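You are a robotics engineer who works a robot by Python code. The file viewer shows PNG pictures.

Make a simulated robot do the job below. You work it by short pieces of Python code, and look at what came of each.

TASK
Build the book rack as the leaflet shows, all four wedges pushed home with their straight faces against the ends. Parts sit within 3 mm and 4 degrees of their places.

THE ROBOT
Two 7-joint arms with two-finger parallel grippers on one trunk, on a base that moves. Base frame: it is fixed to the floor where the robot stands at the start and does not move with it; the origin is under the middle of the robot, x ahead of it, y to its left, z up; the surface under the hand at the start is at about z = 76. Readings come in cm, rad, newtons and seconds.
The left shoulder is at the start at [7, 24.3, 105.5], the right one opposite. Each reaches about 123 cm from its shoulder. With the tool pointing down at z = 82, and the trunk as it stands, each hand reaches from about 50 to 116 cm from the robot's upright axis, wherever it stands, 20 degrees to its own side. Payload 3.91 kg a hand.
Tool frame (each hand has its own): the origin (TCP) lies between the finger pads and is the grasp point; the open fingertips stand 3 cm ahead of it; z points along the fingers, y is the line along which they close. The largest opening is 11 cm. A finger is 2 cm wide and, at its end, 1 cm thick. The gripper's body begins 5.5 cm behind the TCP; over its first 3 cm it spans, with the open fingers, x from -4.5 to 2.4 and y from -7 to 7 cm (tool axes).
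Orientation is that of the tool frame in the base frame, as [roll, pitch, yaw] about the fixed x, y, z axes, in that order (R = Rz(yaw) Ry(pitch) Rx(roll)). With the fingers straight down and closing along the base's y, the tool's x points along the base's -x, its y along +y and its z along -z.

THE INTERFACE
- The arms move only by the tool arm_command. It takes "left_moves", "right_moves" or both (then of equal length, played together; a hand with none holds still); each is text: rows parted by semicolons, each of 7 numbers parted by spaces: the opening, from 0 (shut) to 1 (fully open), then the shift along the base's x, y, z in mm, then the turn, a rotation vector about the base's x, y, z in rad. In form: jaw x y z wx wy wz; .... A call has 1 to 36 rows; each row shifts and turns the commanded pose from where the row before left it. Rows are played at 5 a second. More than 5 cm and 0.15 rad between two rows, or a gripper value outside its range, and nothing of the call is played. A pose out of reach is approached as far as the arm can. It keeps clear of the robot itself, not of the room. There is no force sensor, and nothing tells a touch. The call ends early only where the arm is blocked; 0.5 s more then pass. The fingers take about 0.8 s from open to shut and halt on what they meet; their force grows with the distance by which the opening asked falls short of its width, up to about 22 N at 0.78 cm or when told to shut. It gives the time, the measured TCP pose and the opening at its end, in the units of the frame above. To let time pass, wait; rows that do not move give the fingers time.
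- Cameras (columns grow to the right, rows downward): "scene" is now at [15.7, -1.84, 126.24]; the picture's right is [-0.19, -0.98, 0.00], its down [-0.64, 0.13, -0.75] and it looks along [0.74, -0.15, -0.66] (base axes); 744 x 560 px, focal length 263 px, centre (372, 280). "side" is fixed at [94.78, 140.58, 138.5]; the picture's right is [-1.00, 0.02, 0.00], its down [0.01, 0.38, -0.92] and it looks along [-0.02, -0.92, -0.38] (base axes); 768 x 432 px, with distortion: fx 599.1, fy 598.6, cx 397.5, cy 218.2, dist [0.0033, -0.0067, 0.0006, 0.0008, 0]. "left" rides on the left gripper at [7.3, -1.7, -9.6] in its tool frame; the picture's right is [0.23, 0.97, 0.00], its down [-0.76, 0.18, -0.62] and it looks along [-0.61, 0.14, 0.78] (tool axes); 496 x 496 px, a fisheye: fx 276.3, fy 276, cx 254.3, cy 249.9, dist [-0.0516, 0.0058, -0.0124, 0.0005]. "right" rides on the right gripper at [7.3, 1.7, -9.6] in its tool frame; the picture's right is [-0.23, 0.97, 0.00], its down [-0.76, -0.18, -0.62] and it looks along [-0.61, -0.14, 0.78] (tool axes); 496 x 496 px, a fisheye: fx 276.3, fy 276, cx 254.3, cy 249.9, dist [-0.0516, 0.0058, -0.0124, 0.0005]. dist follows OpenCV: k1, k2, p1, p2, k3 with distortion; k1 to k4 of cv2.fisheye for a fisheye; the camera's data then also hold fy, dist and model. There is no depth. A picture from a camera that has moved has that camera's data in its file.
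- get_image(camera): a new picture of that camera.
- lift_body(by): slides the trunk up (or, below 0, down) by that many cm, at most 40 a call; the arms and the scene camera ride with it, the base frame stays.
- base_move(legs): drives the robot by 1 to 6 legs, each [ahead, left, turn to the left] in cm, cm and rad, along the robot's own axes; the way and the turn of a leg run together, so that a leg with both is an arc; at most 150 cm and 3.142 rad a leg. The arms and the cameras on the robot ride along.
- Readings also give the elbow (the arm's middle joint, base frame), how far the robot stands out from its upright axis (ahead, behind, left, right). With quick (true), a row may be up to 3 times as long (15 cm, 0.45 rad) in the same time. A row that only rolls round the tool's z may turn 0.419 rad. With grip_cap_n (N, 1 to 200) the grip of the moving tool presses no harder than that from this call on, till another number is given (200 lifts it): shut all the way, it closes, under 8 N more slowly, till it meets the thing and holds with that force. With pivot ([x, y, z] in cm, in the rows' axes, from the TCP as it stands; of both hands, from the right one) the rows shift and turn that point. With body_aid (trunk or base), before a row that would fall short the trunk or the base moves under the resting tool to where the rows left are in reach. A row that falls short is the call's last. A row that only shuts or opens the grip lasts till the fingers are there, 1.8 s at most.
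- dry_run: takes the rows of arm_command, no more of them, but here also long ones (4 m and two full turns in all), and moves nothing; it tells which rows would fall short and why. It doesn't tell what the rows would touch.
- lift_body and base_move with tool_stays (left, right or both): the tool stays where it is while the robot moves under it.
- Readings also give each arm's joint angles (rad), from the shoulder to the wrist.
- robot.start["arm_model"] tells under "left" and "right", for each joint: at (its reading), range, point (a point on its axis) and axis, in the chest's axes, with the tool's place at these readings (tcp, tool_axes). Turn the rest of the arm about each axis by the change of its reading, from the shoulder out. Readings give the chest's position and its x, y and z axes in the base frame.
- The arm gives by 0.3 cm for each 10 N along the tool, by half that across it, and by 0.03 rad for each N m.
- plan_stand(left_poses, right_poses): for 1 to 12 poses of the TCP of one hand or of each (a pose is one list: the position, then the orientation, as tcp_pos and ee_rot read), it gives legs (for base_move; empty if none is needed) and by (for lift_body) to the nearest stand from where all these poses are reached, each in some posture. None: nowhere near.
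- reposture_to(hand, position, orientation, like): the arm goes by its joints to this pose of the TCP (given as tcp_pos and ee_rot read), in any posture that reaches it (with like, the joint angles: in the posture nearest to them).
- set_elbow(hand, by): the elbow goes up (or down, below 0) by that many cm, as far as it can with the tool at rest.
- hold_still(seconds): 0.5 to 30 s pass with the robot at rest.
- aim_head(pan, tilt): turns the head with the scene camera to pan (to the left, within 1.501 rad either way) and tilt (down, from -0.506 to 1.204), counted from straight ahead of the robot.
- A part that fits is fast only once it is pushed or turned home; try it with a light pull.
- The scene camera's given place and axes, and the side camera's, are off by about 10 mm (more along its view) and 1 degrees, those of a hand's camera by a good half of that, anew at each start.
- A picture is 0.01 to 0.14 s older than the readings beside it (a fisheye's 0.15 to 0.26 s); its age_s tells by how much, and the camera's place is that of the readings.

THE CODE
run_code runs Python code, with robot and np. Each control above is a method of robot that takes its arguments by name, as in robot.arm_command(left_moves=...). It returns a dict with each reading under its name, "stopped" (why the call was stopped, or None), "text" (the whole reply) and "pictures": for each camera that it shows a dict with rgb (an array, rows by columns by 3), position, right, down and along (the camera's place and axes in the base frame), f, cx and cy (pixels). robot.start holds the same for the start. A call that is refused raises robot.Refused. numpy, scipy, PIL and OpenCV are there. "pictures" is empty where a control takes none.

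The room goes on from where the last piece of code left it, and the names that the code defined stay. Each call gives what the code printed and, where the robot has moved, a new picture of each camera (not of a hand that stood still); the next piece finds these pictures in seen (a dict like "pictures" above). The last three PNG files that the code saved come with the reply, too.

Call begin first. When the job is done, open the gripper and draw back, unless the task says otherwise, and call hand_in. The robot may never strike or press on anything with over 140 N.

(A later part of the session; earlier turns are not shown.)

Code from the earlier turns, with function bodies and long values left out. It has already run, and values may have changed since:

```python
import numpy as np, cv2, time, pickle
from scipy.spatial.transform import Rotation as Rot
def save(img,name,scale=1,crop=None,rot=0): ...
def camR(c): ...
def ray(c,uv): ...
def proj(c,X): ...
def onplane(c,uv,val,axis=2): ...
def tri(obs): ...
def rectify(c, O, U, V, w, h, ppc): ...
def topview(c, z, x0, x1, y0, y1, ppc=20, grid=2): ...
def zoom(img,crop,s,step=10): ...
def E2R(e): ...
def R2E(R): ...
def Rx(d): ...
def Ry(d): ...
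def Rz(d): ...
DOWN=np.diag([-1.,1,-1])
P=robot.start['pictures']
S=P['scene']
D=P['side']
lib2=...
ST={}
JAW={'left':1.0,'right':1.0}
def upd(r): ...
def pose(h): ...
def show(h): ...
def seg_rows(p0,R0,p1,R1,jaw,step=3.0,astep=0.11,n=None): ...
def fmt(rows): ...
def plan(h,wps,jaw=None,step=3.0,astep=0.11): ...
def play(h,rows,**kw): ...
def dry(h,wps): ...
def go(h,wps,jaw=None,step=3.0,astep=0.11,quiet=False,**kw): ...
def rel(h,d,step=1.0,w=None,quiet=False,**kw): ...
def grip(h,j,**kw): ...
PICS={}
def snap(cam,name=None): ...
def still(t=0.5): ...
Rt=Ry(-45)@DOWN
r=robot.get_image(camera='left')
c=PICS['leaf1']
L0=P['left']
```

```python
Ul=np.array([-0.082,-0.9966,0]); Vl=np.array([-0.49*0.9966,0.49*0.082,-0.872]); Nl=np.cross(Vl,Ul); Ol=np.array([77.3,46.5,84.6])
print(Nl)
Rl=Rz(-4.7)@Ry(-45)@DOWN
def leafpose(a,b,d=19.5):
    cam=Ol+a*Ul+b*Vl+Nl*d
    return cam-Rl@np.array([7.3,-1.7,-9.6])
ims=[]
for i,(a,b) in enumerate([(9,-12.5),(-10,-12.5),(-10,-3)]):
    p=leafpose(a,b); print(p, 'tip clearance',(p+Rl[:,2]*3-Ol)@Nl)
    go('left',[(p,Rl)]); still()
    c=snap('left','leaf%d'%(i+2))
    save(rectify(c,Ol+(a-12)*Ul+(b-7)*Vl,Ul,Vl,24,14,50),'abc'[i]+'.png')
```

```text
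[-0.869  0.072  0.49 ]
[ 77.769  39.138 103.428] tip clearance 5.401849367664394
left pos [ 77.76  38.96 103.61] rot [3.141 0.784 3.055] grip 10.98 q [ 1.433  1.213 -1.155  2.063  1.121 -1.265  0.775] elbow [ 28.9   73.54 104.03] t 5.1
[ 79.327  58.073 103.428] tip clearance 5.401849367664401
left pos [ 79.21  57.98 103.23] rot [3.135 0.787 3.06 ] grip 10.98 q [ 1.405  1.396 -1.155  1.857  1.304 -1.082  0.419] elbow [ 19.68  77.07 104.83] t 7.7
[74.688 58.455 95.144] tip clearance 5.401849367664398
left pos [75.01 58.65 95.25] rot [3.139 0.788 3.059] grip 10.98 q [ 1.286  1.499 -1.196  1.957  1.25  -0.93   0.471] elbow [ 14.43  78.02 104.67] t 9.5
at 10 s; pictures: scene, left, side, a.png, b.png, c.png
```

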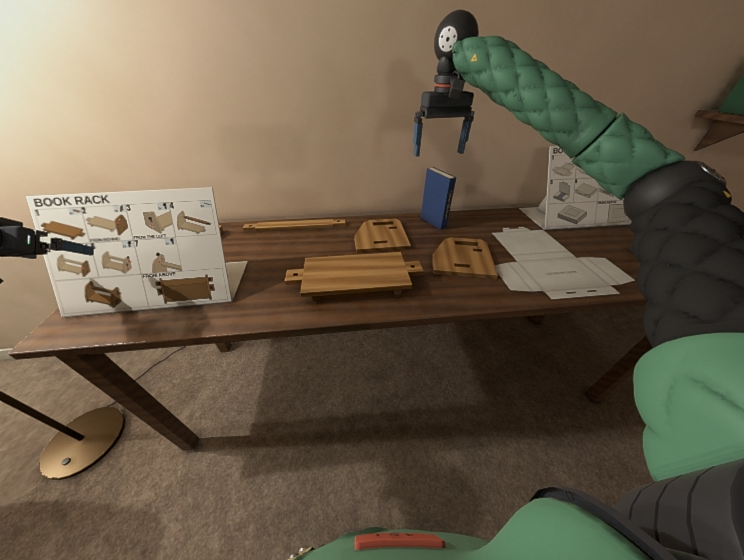

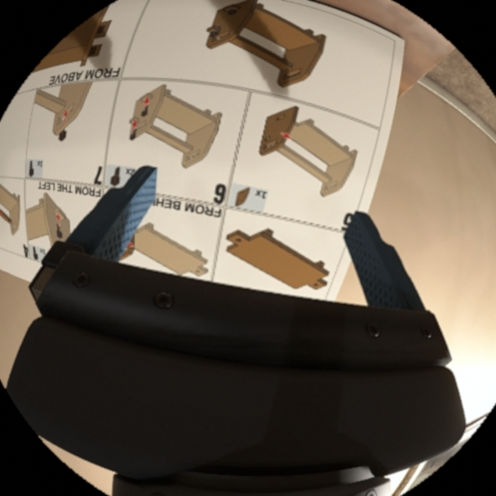

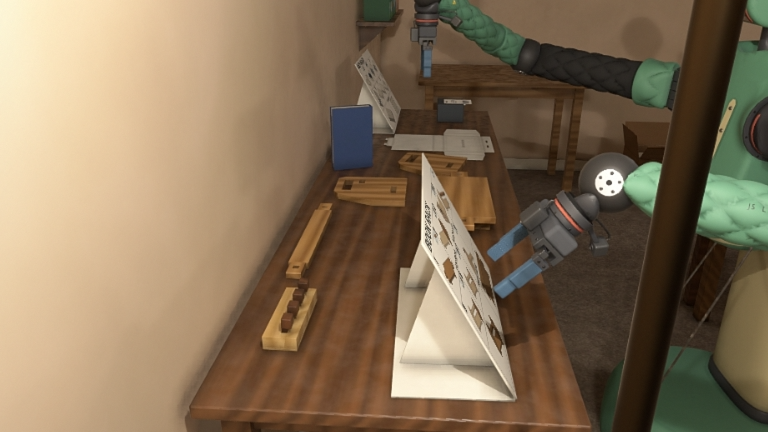

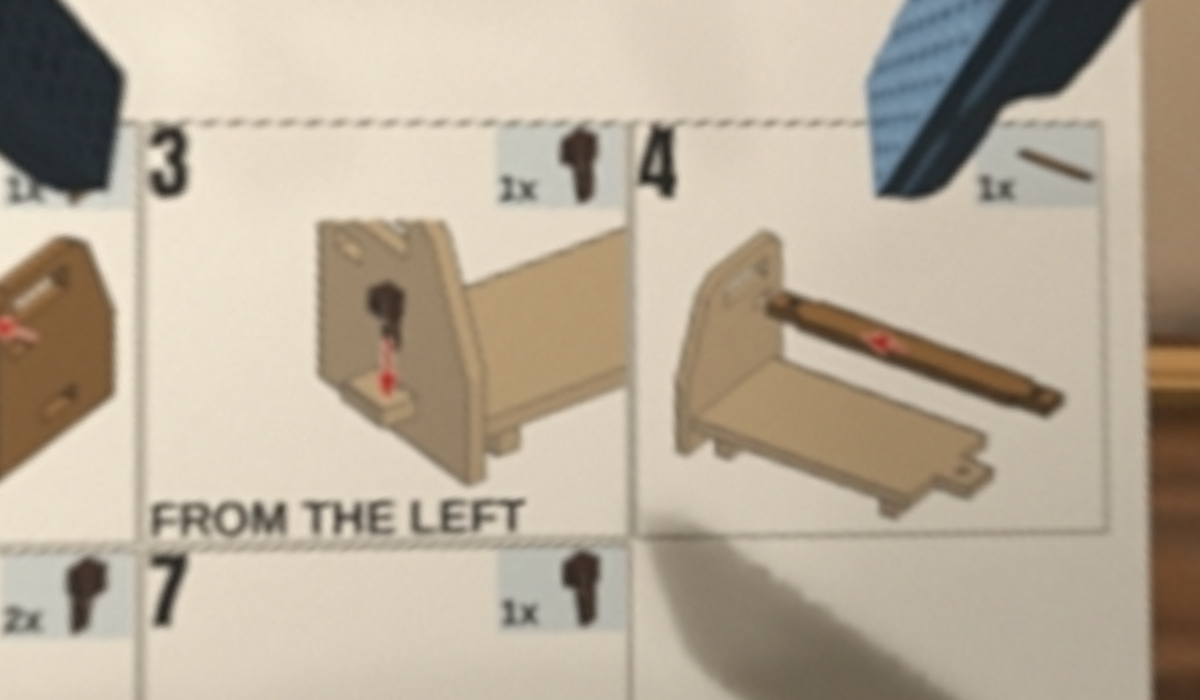

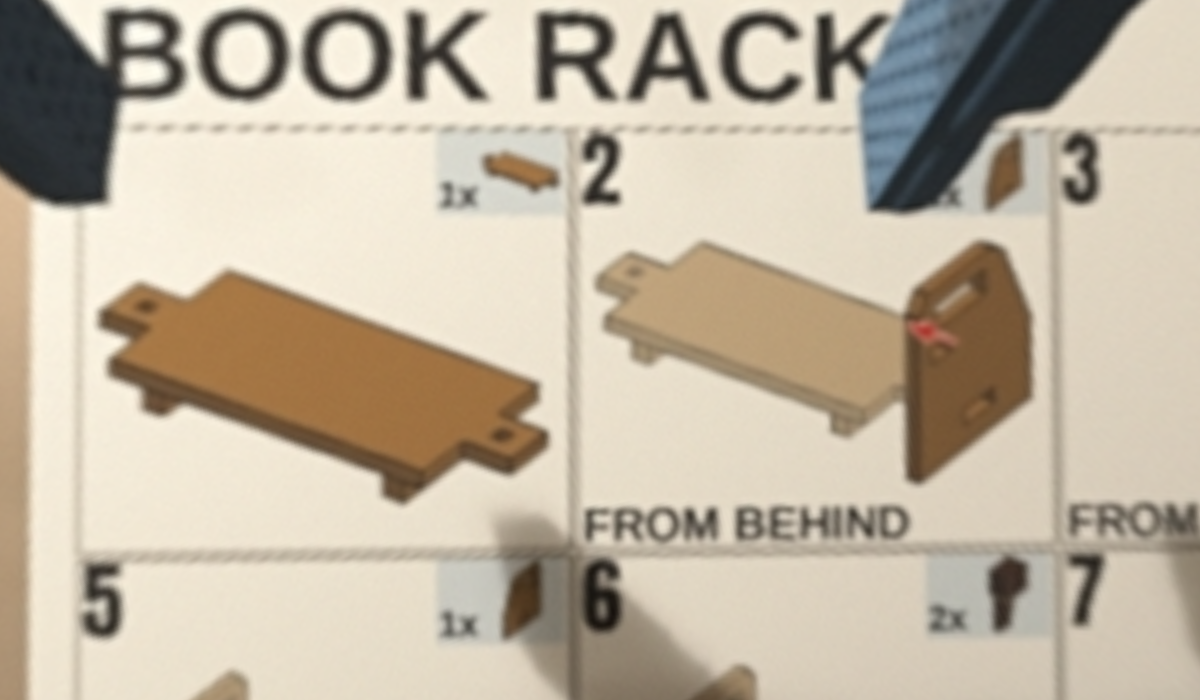

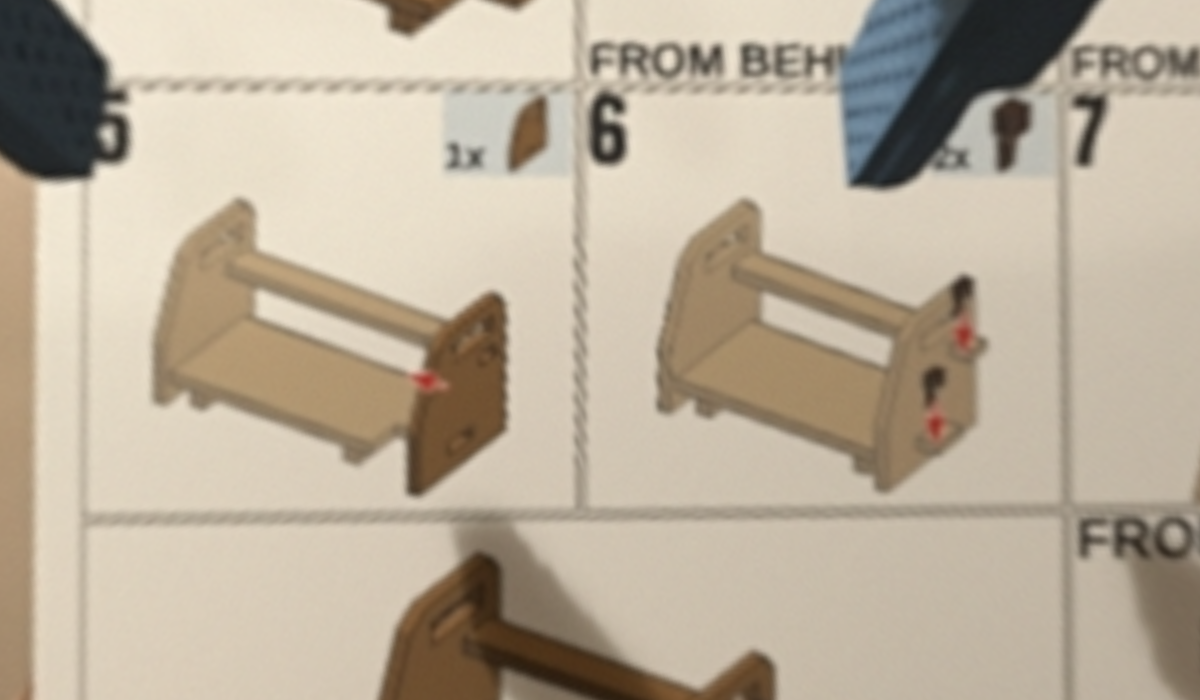

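```python
p=leafpose(-9,2.5); go('left',[(p,Rl)]); still(); c=snap('left','leaf5')
save(rectify(c,Ol+(-9-8)*Ul+(-1)*Vl,Ul,Vl,16,9,70),'a.png')
p=leafpose(9,2.5); go('left',[(p,Rl)]); still(); c=snap('left','leaf6')
save(rectify(c,Ol+(-1)*Ul+(-8.5)*Vl,Ul,Vl,21,17,60),'b.png')
lib3=r'''
from scipy.optimize import least_squares
AM=robot.start['arm_model']
def fk_chest(h,q):
    m=AM[h]; R=np.eye(3); t=np.zeros(3); pts=[]
    for i in range(7):
        a=np.array(m['axis'][i]); a=a/np.linalg.norm(a); p=np.array(m['point'][i])
        pts.append(R@p+t)
        Ri=Rot.from_rotvec(a*(q[i]-m['at'][i])).as_matrix()
        t=R@(p-Ri@p)+t; R=R@Ri
    T=np.array(m['tool_axes']).T; u,s,vt=np.linalg.svd(T); T=u@vt
    return R@np.array(m['tcp'])+t,R@T,np.array(pts)
def chest(st=None):
    st=st or ST
    return np.array(st['chest position'],float),np.array(st['chest axes'],float).T
def fk(h,q,ch=None):
    cp,cR=ch or chest(); p,R,pts=fk_chest(h,q)
    return cp+cR@p,cR@R,cp+pts@cR.T
def ik(h,p,R,q0=None,ch=None,elbow_z=None):
    q0=np.array(ST[h+'_joint angles'] if q0 is None else q0,float); rg=np.array(AM[h]['range'])
    def f(q):
        pp,RR,pts=fk(h,q,ch)
        e=[*(pp-p),*(30*Rot.from_matrix(RR@R.T).as_rotvec()),*(0.05*(q-q0))]
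        if elbow_z is not None: e.append(0.03*(pts[3,2]-elbow_z))
        return e
    s=least_squares(f,np.clip(q0,rg[:,0]+1e-3,rg[:,1]-1e-3),bounds=(rg[:,0],rg[:,1]))
    pp,RR,pts=fk(h,s.x,ch)
    return s.x,np.linalg.norm(s.fun[:6]),pts
'''
open('lib3.py','w').write(lib3); exec(lib3)
for n in ['leaf1','leaf2','leaf3','leaf4','leaf5','leaf6']:
    st=PICS[n]['ST']; p,R,pts=fk('left',st['left_joint angles'],chest(st))
    print(n,p-st['left_tcp_pos'],Rot.from_matrix(R@E2R(st['left_ee_rot']).T).as_rotvec(),pts[3]-st['left_elbow'],st['chest position'],st['chest axes'][0],st['robot x, y, heading'])
    c=PICS[n]; print('   cam in tool',c['Rt'].T@(c['position']-c['tcp']),(c['Rt'].T@camR(c)).T.ravel())
```

```text
left pos [71.73 57.77 90.27] rot [3.138 0.788 3.058] grip 10.98 q [ 1.213  1.555 -1.232  2.035  1.171 -0.84   0.548] elbow [ 11.52  78.28 105.44] t 10.9
left pos [70.53 39.69 90.36] rot [-3.129  0.785  3.064] grip 10.98 q [ 1.241  1.363 -1.232  2.241  0.927 -1.079  0.922] elbow [ 21.27  76.29 102.18] t 14.0
leaf1 [-0.819  0.089  0.803] [ 0.002 -0.009  0.002] [-0.256  0.197  0.018] [0.89, 0.25, 105.27] [1.0, 0.0, -0.0082] [0.04, -0.11, 0.0]
   cam in tool [ 6.984 -1.854 -9.547] [ 0.228  0.974 -0.001 -0.762  0.178 -0.623 -0.606  0.143  0.783]
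leaf2 [-0.998 -0.16   0.693] [-0.001 -0.006 -0.003] [ 0.076  0.101 -0.248] [0.89, -0.05, 105.33] [1.0, -0.0001, -0.0091] [0.04, -0.11, 0.0]
   cam in tool [ 7.228 -1.639 -9.497] [ 0.227  0.974  0.002 -0.763  0.179 -0.621 -0.605  0.14   0.784]
leaf3 [-1.041 -0.141  0.744] [-0.   -0.01  0.  ] [ 0.018 -0.044 -0.143] [0.92, 0.13, 105.33] [1.0, 0.0001, -0.0086] [0.04, -0.11, 0.0]
   cam in tool [ 7.192 -1.7   -9.455] [ 0.226  0.974 -0.    -0.762  0.177 -0.623 -0.607  0.141  0.782]
leaf4 [-0.95  -0.145  0.715] [ 0.002 -0.01  -0.001] [-0.192  0.033 -0.114] [0.87, 0.13, 105.33] [1.0, 0.0001, -0.0082] [0.04, -0.11, 0.0]
   cam in tool [ 7.138 -1.72  -9.46 ] [ 0.226  0.974 -0.002 -0.762  0.176 -0.624 -0.607  0.143  0.782]
leaf5 [-0.991 -0.054  0.779] [-0.    -0.01  -0.002] [-0.514  0.147 -0.363] [0.75, 0.14, 105.29] [1.0, 0.0001, -0.0078] [0.04, -0.11, 0.0]
   cam in tool [ 7.166 -1.716 -9.563] [ 0.229  0.974  0.004 -0.762  0.181 -0.622 -0.606  0.139  0.783]
leaf6 [-0.743  0.083  0.841] [ 0.001 -0.011  0.001] [-0.145  0.311 -0.264] [0.96, 0.18, 105.43] [1.0, 0.0, -0.0084] [0.04, -0.11, 0.0]
   cam in tool [ 7.142 -1.668 -9.364] [ 0.226  0.974 -0.001 -0.761  0.177 -0.624 -0.607  0.142  0.782]
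at 15 s; pictures: scene, left, side, a.png, b.png
```

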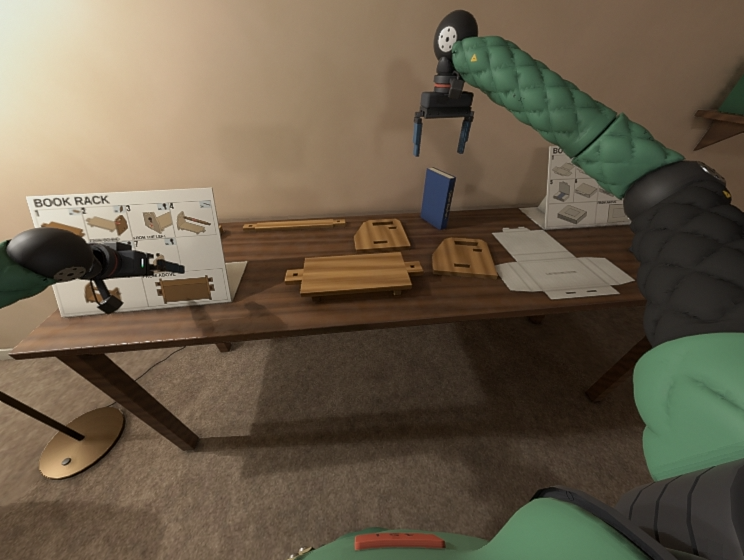

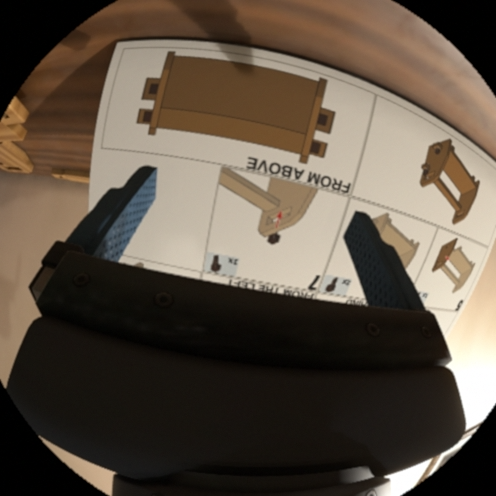

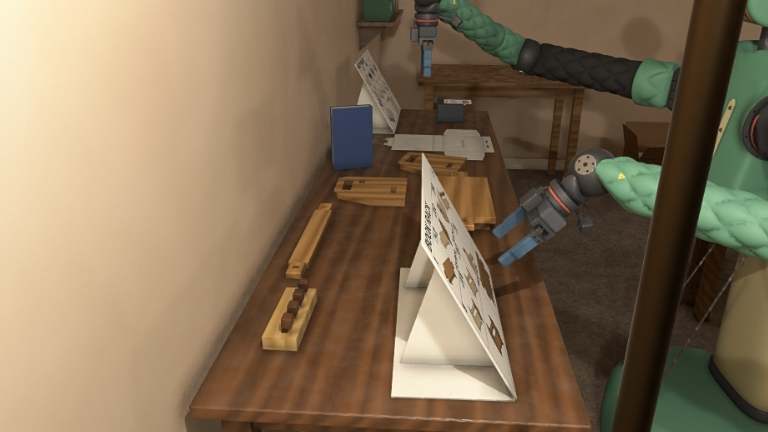

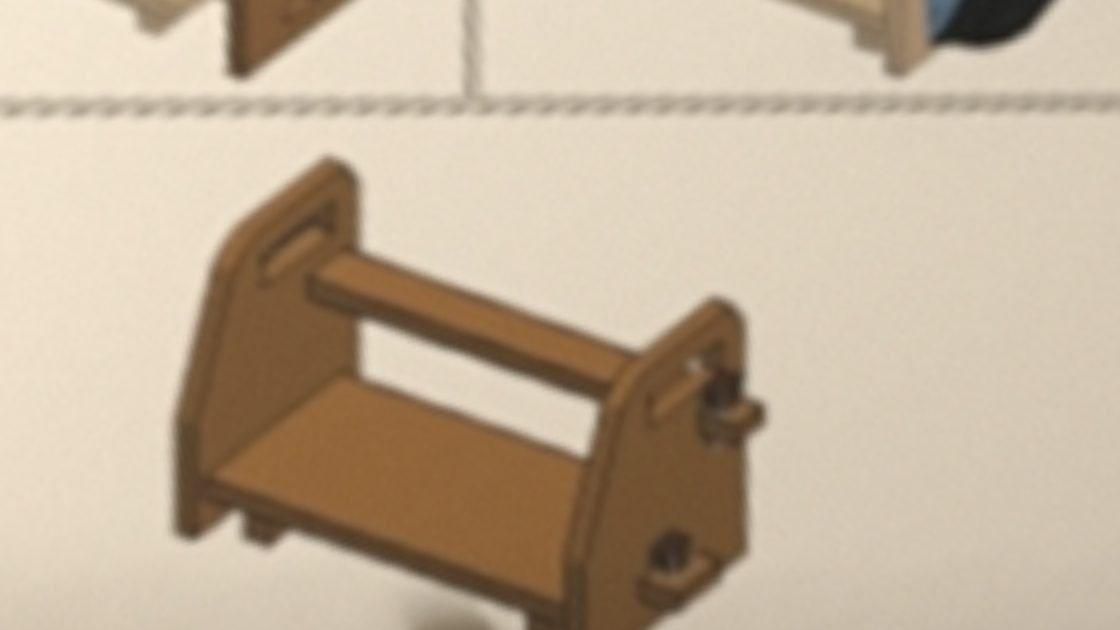

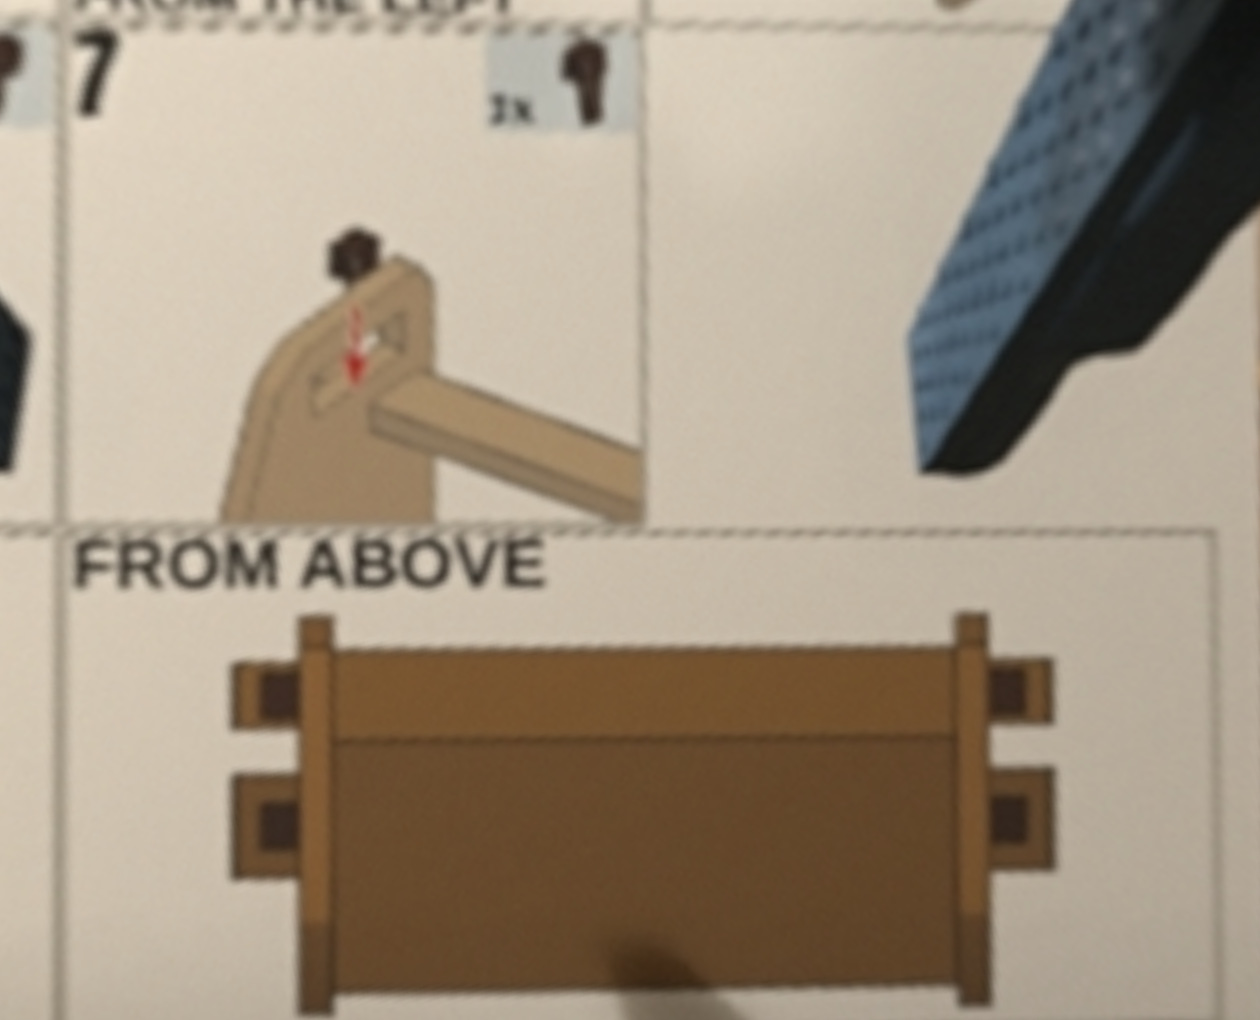

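```python
r=upd(robot.lift_body(by=20)); print(r['text'])
go('left',[([62,15,108],DOWN)])
go('right',[([66,-33,112],DOWN)])
```

```text
clock: 17.5
left_tcp_pos: [70.72, 39.85, 110.29]
left_ee_rot: [-3.13, 0.784, 3.062]
left_grip_width: 10.98
left_joint angles: [1.26, 1.367, -1.257, 2.243, 0.929, -1.075, 0.925]
left_elbow: [21.24, 76.36, 122.42]
right_tcp_pos: [82.27, -33.13, 131.31]
right_ee_rot: [-3.139, -0.002, 3.14]
right_grip_width: 10.98
right_joint angles: [1.634, 0.824, -1.169, 1.567, -1.531, 2.014, -2.381]
right_elbow: [46.08, -61.7, 129.29]
trunk travel left (down, up): [-70.0, 24.0]
robot x, y, heading: [0.04, -0.11, 0.0]
stands out: [89.1, 27.0, 85.3, 71.0]
chest position: [1.04, 0.15, 125.42]
chest axes: [[1.0, 0.0, -0.0085], [0.0, 1.0, -0.001], [0.0085, 0.001, 1.0]]
head pan, tilt: [-0.195, 0.705]
left pos [ 61.97  15.04 108.09] rot [3.138 0.004 3.136] grip 10.98 q [ 1.368  0.833 -1.286  2.187  1.524 -1.758  1.325] elbow [ 45.39  61.84 118.49] t 20.6
right pos [ 65.75 -32.49 112.17] rot [-3.14  -0.002  3.14 ] grip 10.98 q [ 1.555  1.122 -1.424  2.096 -1.517  1.686 -2.166] elbow [ 33.63 -71.23 125.59] t 23.8
at 24 s; pictures: scene, right, left, side
```

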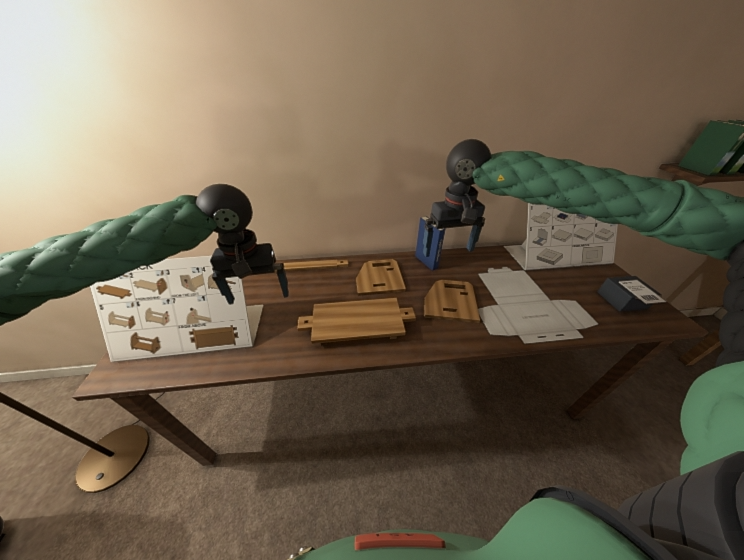

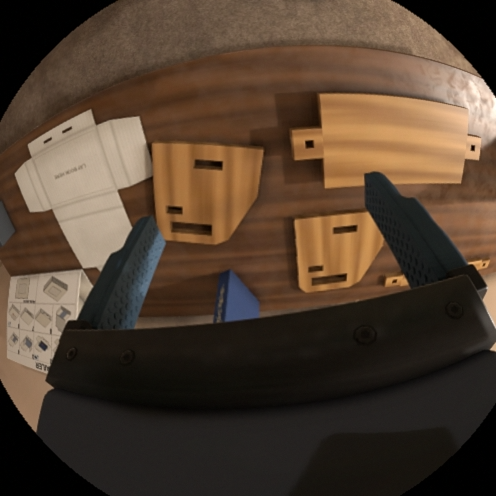

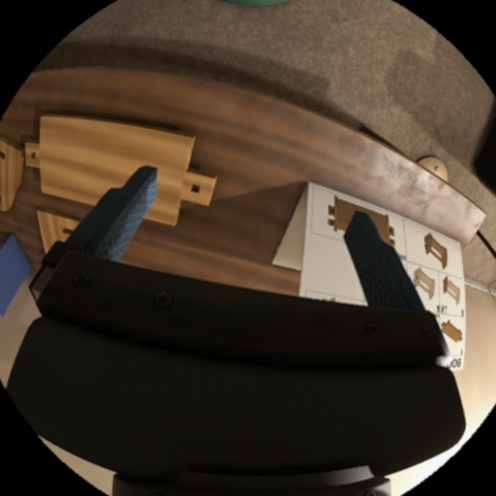

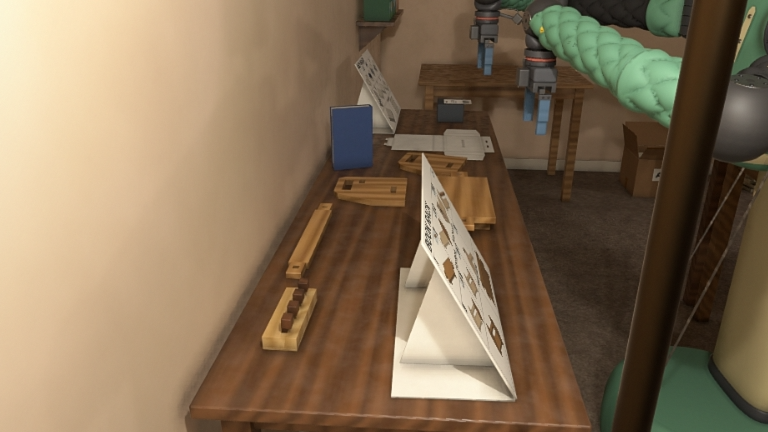

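```python
r=upd(robot.base_move(legs=[[15,0,0]])); print(r['text'])
r=robot.aim_head(pan=-0.1,tilt=0.9); upd(r)
CIT={'left':np.array([7.18,-1.7,-9.5]),'right':np.array([7.18,1.7,-9.5])}
for i in range(4):
    still(0.5); c=snap('right'); print(ST['right_tcp_pos'],ST['right_ee_rot'],c['position'],c['along'],ST['robot x, y, heading'])
for i in range(6):
    r=play('right',[[1,0,(-1)**(i//3)*10,0,0,0,0]]); c=r['pictures']['right']; print('mv',ST['right_tcp_pos'],ST['right_ee_rot'],c['position'],c['along'])
    still(0.5); c=snap('right'); print('  ',ST['right_tcp_pos'],ST['right_ee_rot'],c['position'],c['along'],ST['clock'])
```

```text
clock: 26.0
left_tcp_pos: [76.96, 15.26, 108.33]
left_ee_rot: [3.135, -0.003, 3.141]
left_grip_width: 10.98
left_joint angles: [1.377, 0.833, -1.299, 2.183, 1.531, -1.754, 1.325]
left_elbow: [60.35, 61.98, 119.1]
right_tcp_pos: [80.86, -32.39, 112.24]
right_ee_rot: [3.141, -0.001, -3.139]
right_grip_width: 10.98
right_joint angles: [1.555, 1.124, -1.422, 2.1, -1.517, 1.686, -2.164]
right_elbow: [49.39, -71.44, 125.87]
trunk travel left (down, up): [-70.1, 23.9]
robot x, y, heading: [15.35, 0.26, 0.005]
stands out: [71.4, 27.0, 70.5, 80.2]
chest position: [16.27, -0.05, 125.45]
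chest axes: [[1.0, 0.004, -0.008], [-0.004, 1.0, 0.0011], [0.008, -0.0011, 1.0]]
head pan, tilt: [-0.195, 0.705]
[81.01, -32.22, 112.17] [3.141, -0.002, -3.139] [ 73.73 -30.53 121.58] [ 0.606 -0.139 -0.783] [15.32, 0.26, 0.005]
[81.01, -32.22, 112.17] [3.141, -0.002, -3.139] [ 73.73 -30.52 121.58] [ 0.606 -0.139 -0.783] [15.32, 0.26, 0.005]
[81.01, -32.22, 112.17] [3.141, -0.002, -3.139] [ 73.73 -30.52 121.58] [ 0.606 -0.139 -0.783] [15.32, 0.26, 0.005]
[81.01, -32.22, 112.17] [3.141, -0.002, -3.139] [ 73.73 -30.52 121.58] [ 0.606 -0.139 -0.783] [15.32, 0.26, 0.005]
Traceback (most recent call last):
  File "code9", line 8, in <module>
    r=play('right',[[1,0,(-1)**(i//3)*10,0,0,0,0]]); c=r['pictures']['right']; print('mv',ST['right_tcp_pos'],ST['right_ee_rot'],c['position'],c['along'])
                                                       ~~~~~~~~~~~~~^^^^^^^^^
KeyError: 'right'
at 30 s; pictures: scene, right, left, side
```

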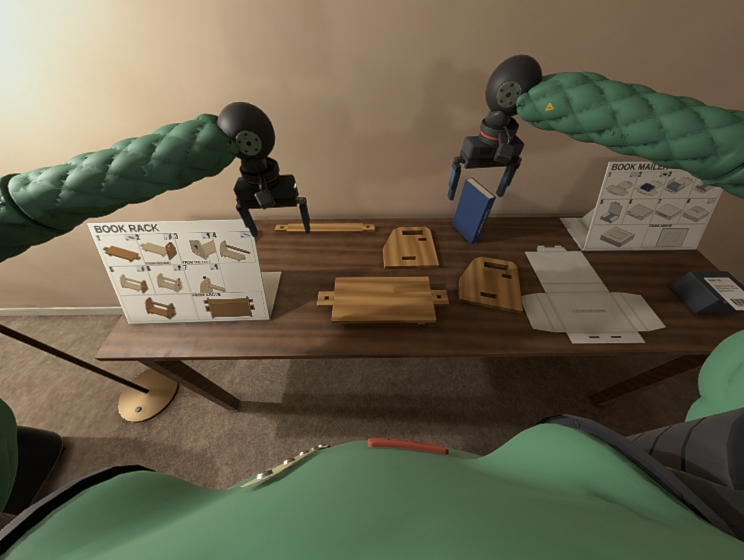

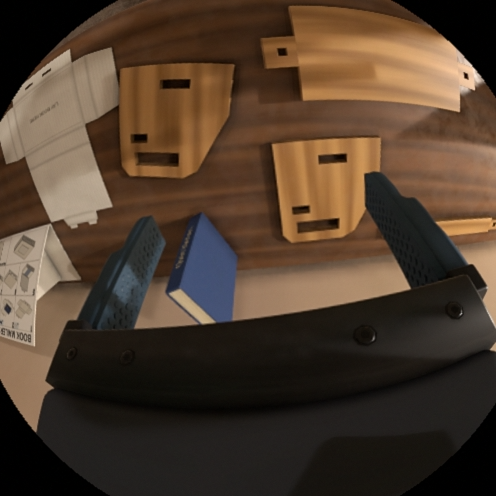

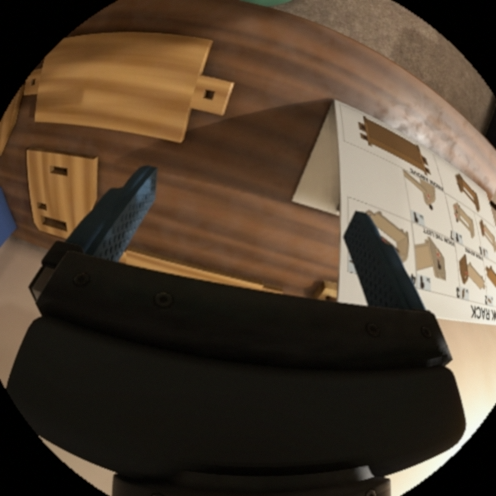

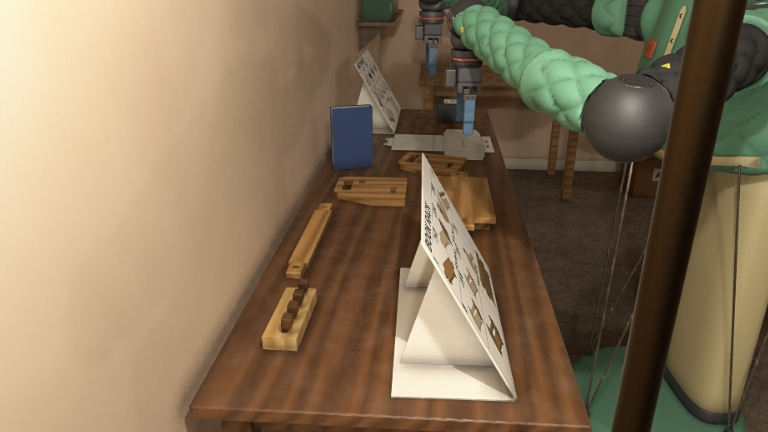

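```python
for i in range(10):
    d=[10,10,-10,-10,-10,1,1,1,-1,-2][i]
    r=play('right',[[1,0,d,0,0,0,0]]); a=(ST['right_tcp_pos'],ST['left_tcp_pos'])
    still(0.5); c=snap('right'); cl=snap('left'); print(d,a[0],ST['right_tcp_pos'],ST['right_ee_rot'],c['position'],np.round(c['along']*1000,1),'| L',ST['left_tcp_pos'],cl['position'],ST['clock'])
```

```text
10 [81.03, -30.2, 112.21] [81.05, -30.19, 112.25] [3.141, -0.002, -3.139] [ 73.83 -28.59 121.69] [ 606.4 -139.2 -782.9] | L [77.07, 15.29, 108.27] [ 69.9   13.54 117.84] 31.0
10 [80.92, -29.34, 112.21] [80.89, -29.38, 112.23] [3.141, -0.002, -3.139] [ 73.68 -27.44 121.56] [ 606.4 -139.4 -782.9] | L [77.06, 15.29, 108.27] [ 69.89  13.54 117.84] 32.0
-10 [81.03, -30.14, 112.08] [81.01, -30.14, 112.08] [3.141, -0.002, -3.139] [ 73.67 -28.58 121.62] [ 606.6 -138.5 -782.9] | L [77.05, 15.28, 108.28] [ 69.95  13.54 117.67] 33.3
-10 [80.99, -31.28, 112.0] [80.95, -31.11, 112.03] [3.141, -0.002, -3.139] [ 73.97 -29.51 121.62] [ 605.3 -139.9 -783.6] | L [77.07, 15.29, 108.26] [ 69.97  13.55 117.66] 34.8
-10 [81.13, -32.27, 112.01] [81.14, -32.25, 112.01] [3.141, -0.002, -3.139] [ 73.76 -30.61 121.54] [ 605.7 -138.7 -783.6] | L [77.06, 15.28, 108.27] [ 69.96  13.54 117.67] 36.0
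1 [81.12, -32.27, 112.09] [81.13, -32.28, 112.1] [3.141, -0.002, -3.139] [ 73.79 -30.5  121.64] [ 605.9 -139.9 -783.1] | L [77.06, 15.28, 108.27] [ 69.96  13.54 117.67] 37.0
1 [80.95, -32.0, 111.93] [80.96, -32.01, 111.94] [3.141, -0.002, -3.139] [ 73.78 -30.31 121.46] [ 606.2 -137.5 -783.4] | L [77.07, 15.28, 108.27] [ 69.97  13.54 117.66] 38.3
1 [81.03, -31.93, 112.04] [81.0, -32.08, 112.02] [3.141, -0.002, -3.139] [ 73.81 -30.26 121.5 ] [ 606.3 -137.4 -783.3] | L [77.06, 15.28, 108.27] [ 69.96  13.54 117.67] 39.5
-1 [81.04, -32.01, 112.09] [81.05, -32.01, 112.09] [3.141, -0.002, -3.139] [ 73.83 -30.49 121.53] [ 606.1 -137.  -783.5] | L [77.07, 15.29, 108.27] [ 69.97  13.54 117.67] 40.4
-2 [80.83, -32.31, 112.15] [80.84, -32.3, 112.15] [3.141, -0.002, -3.139] [ 73.75 -30.51 121.64] [ 604.9 -139.5 -784.1] | L [77.07, 15.29, 108.27] [ 69.97  13.54 117.66] 41.5
at 42 s; pictures: scene, right, side
```

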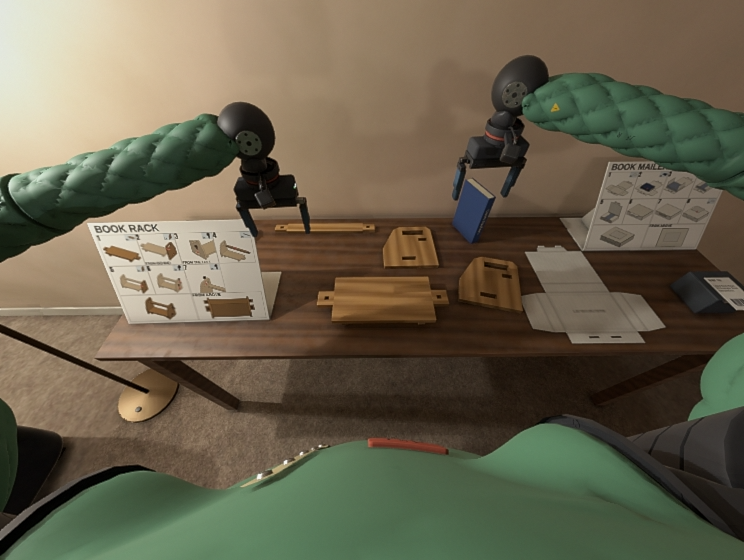

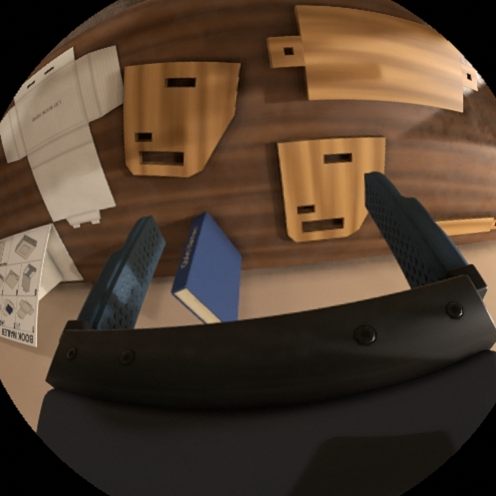

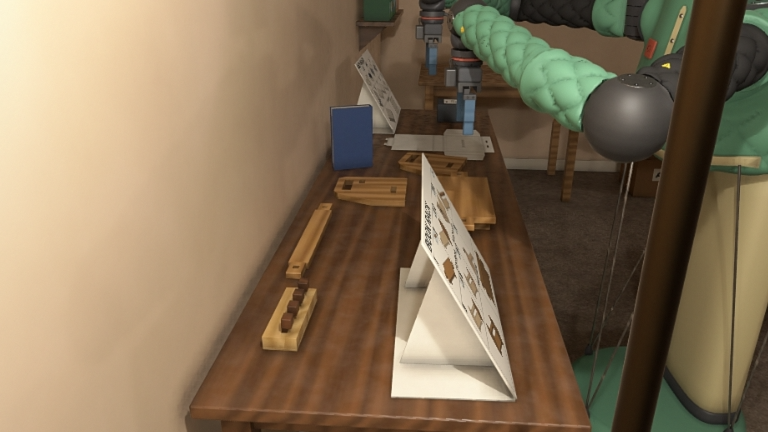

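```python
lib4=r'''
CMD={}; LOG={'left':[],'right':[]}
def meas(h): return np.array(ST[h+'_tcp_pos'],float),E2R(ST[h+'_ee_rot'])
def pose(h): return CMD[h][0].copy(),CMD[h][1].copy()
def resid(h):
    p,R=meas(h); return p-CMD[h][0],np.degrees(Rot.from_matrix(R@CMD[h][1].T).as_rotvec())
def show(h):
    e,w=resid(h)
    print(h,'cmd',CMD[h][0].round(2),'err',e.round(2),'deg',w.round(2),'grip',ST[h+'_grip_width'],'q',np.array(ST[h+'_joint angles']).round(2),'elb',np.array(ST[h+'_elbow']).round(0),'t',ST['clock'])
def adv(h,rows):
    p,R=CMD[h]
    for r in rows:
        r=[float('%.5f'%v) for v in r]
        p=p+np.array(r[1:4])/10; R=Rot.from_rotvec(r[4:7]).as_matrix()@R
    CMD[h]=(p,R); JAW[h]=rows[-1][0]
class Stop(Exception): pass
def play2(rl,rr,**kw):
    n=len(rl or rr); r=None
    for i in range(0,n,36):
        a={}
        if rl: a['left_moves']=fmt(rl[i:i+36])
        if rr: a['right_moves']=fmt(rr[i:i+36])
        r=upd(robot.arm_command(**a,**kw))
        for h,rows in(('left',rl),('right',rr)):
            if rows:
                adv(h,rows[i:i+36]); LOG[h].append((ST['clock'],CMD[h][0],CMD[h][1],*resid(h)))
        if r.get('stopped') or 'short' in r['text']:
            print(r['text']); raise Stop()
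    return r
def play(h,rows,**kw): return play2(rows if h=='left' else None,rows if h=='right' else None,**kw)
def snap(cam,name=None):
    r=robot.get_image(camera=cam); c=dict(r['pictures'][cam]); c['cam']=cam
    c['CMD']={h:pose(h) for h in CMD}; c['ST']=dict(ST)
    if cam in('left','right'):
        c['tcp'],c['Rt']=meas(cam); c['grip']=ST[cam+'_grip_width']
    if name:
        c['name']=name; PICS[name]=c; pickle.dump(c,open('pic_%s.pkl'%name,'wb'))
    return c
def sheet(names,name,s=1,rot=2,cols=3):
    ims=[np.rot90(cv2.resize(PICS[n]['rgb'] if isinstance(n,str) else n,None,fx=s,fy=s,interpolation=cv2.INTER_CUBIC),rot) for n in names]
    while len(ims)%cols: ims.append(ims[0]*0)
    save(np.vstack([np.hstack(ims[i:i+cols]) for i in range(0,len(ims),cols)]),name)
def look(h,p,R,name,via=[],**kw):
    go(h,via+[(p,R)],**kw); still(0.6); return snap(h,name)
'''
open('lib4.py','w').write(lib4); exec(lib4)
CMD['right']=(np.array([81.0,-32.25,112.08]),meas('right')[1]); CMD['left']=(np.array([77.07,15.27,108.25]),meas('left')[1])
go('left',[([72,22,112],None)])
V=[([78,-42,92],DOWN),([76,-40,90],Rz(35)@DOWN),([78,-40,91],Rz(-90)@DOWN),([76,-26,90],Rz(-90)@Ry(-20)@DOWN),([72,-20,91],Ry(-15)@DOWN),([94,-20,91],DOWN),([95,-20,90],Rz(-90)@DOWN),([92,-16,90],Rz(-45)@Ry(-20)@DOWN),([75,-16,92],Rx(25)@DOWN)]
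dry('right',V)
```

```text
left cmd [ 72.  22. 112.] err [ 0.06  0.03 -0.06] deg [-0.17 -0.06 -0.06] grip 10.98 q [ 1.39  1.   -1.23  2.3   1.62 -1.78  1.29] elb [ 54.  67. 121.] t 43.0
28 rows: every row is in reach
at 43 s; pictures: scene, left, side
```

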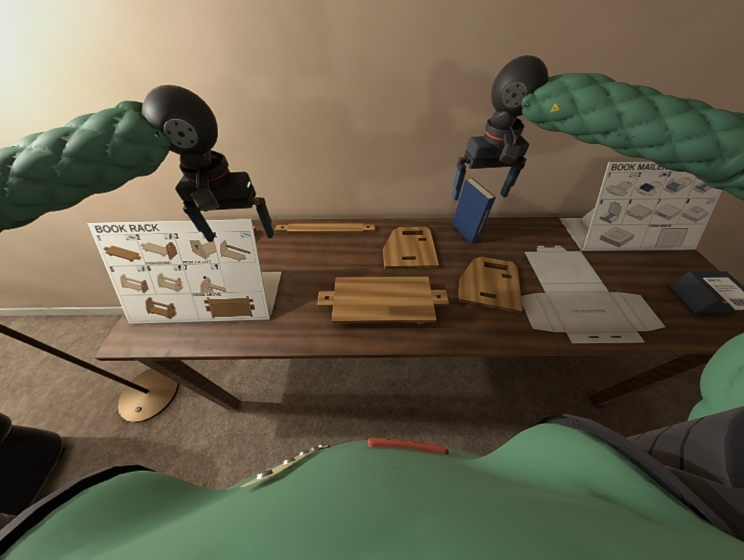

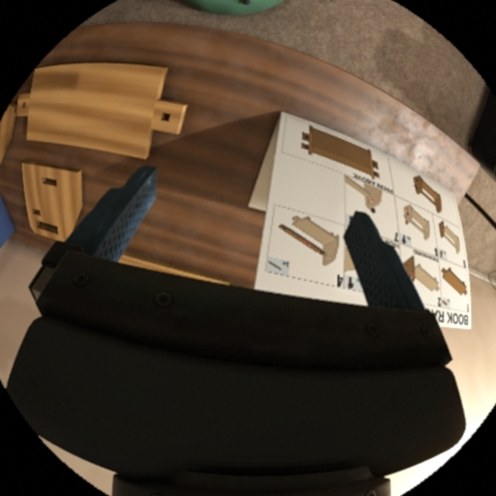

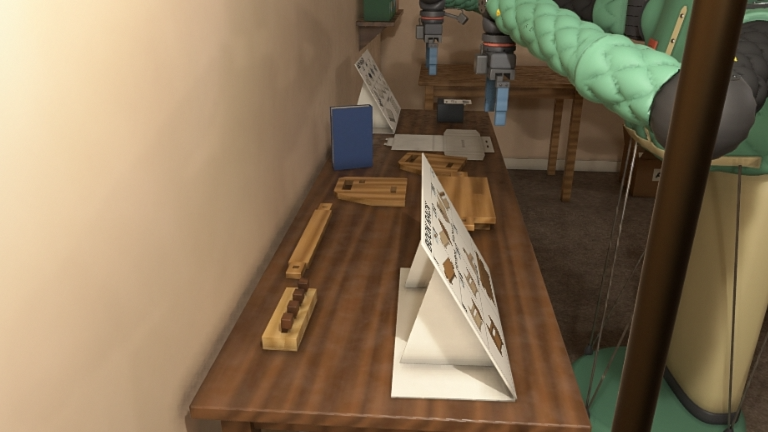

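```python
for i,(p,R) in enumerate(V): look('right',p,R,'r%d'%i)
sheet(['r%d'%i for i in range(9)],'a.png')
```

```text
right cmd [ 78. -42.  92.] err [-0.18  0.11  0.13] deg [0.03 0.12 0.15] grip 10.98 q [ 1.32  1.28 -1.56  2.08 -1.75  1.4  -2.33] elb [ 41. -75. 121.] t 45.2
right cmd [ 76. -40.  90.] err [-0.01 -0.05 -0.02] deg [-0.09  0.07 -0.02] grip 10.98 q [ 1.31  1.28 -1.6   2.12 -1.8   1.36 -2.88] elb [ 41. -75. 120.] t 47.6
right cmd [ 78. -40.  91.] err [-0.06  0.06 -0.07] deg [0.06 0.38 0.24] grip 10.98 q [ 1.24  1.25 -1.5   2.08 -1.78  1.41 -0.73] elb [ 42. -74. 119.] t 52.8
right cmd [ 76. -26.  90.] err [-0.23  0.14  0.25] deg [-0.11  0.19  0.23] grip 10.98 q [ 1.28  0.93 -1.61  2.16 -1.98  1.78 -0.32] elb [ 56. -65. 116.] t 55.7
right cmd [ 72. -20.  91.] err [-0.27  0.03 -0.02] deg [-0.25 -0.01  0.02] grip 10.98 q [ 1.4   1.   -1.77  2.36 -2.15  1.36 -1.69] elb [ 54. -68. 119.] t 60.0
right cmd [ 94. -20.  91.] err [-0.17  0.14 -0.09] deg [-0.03  0.    0.15] grip 10.98 q [ 1.45  0.78 -1.69  1.76 -1.7   1.38 -2.14] elb [ 63. -59. 120.] t 62.8
right cmd [ 95. -20.  90.] err [-0.07 -0.11 -0.04] deg [0.06 0.09 0.07] grip 10.98 q [ 1.39  0.76 -1.63  1.72 -1.74  1.4  -0.6 ] elb [ 63. -59. 118.] t 66.8
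right cmd [ 92. -16.  90.] err [-0.1   0.03 -0.06] deg [-0.02 -0.14  0.14] grip 10.98 q [ 1.48  0.69 -1.8   1.88 -2.05  1.48 -1.08] elb [ 66. -56. 121.] t 69.8
right cmd [ 75. -16.  92.] err [-0.16 -0.07  0.22] deg [-0.04 -0.34  0.21] grip 10.98 q [ 1.42  1.03 -1.74  2.2  -1.64  0.97 -2.01] elb [ 53. -69. 120.] t 73.1
at 74 s; pictures: scene, right, side, a.png
```

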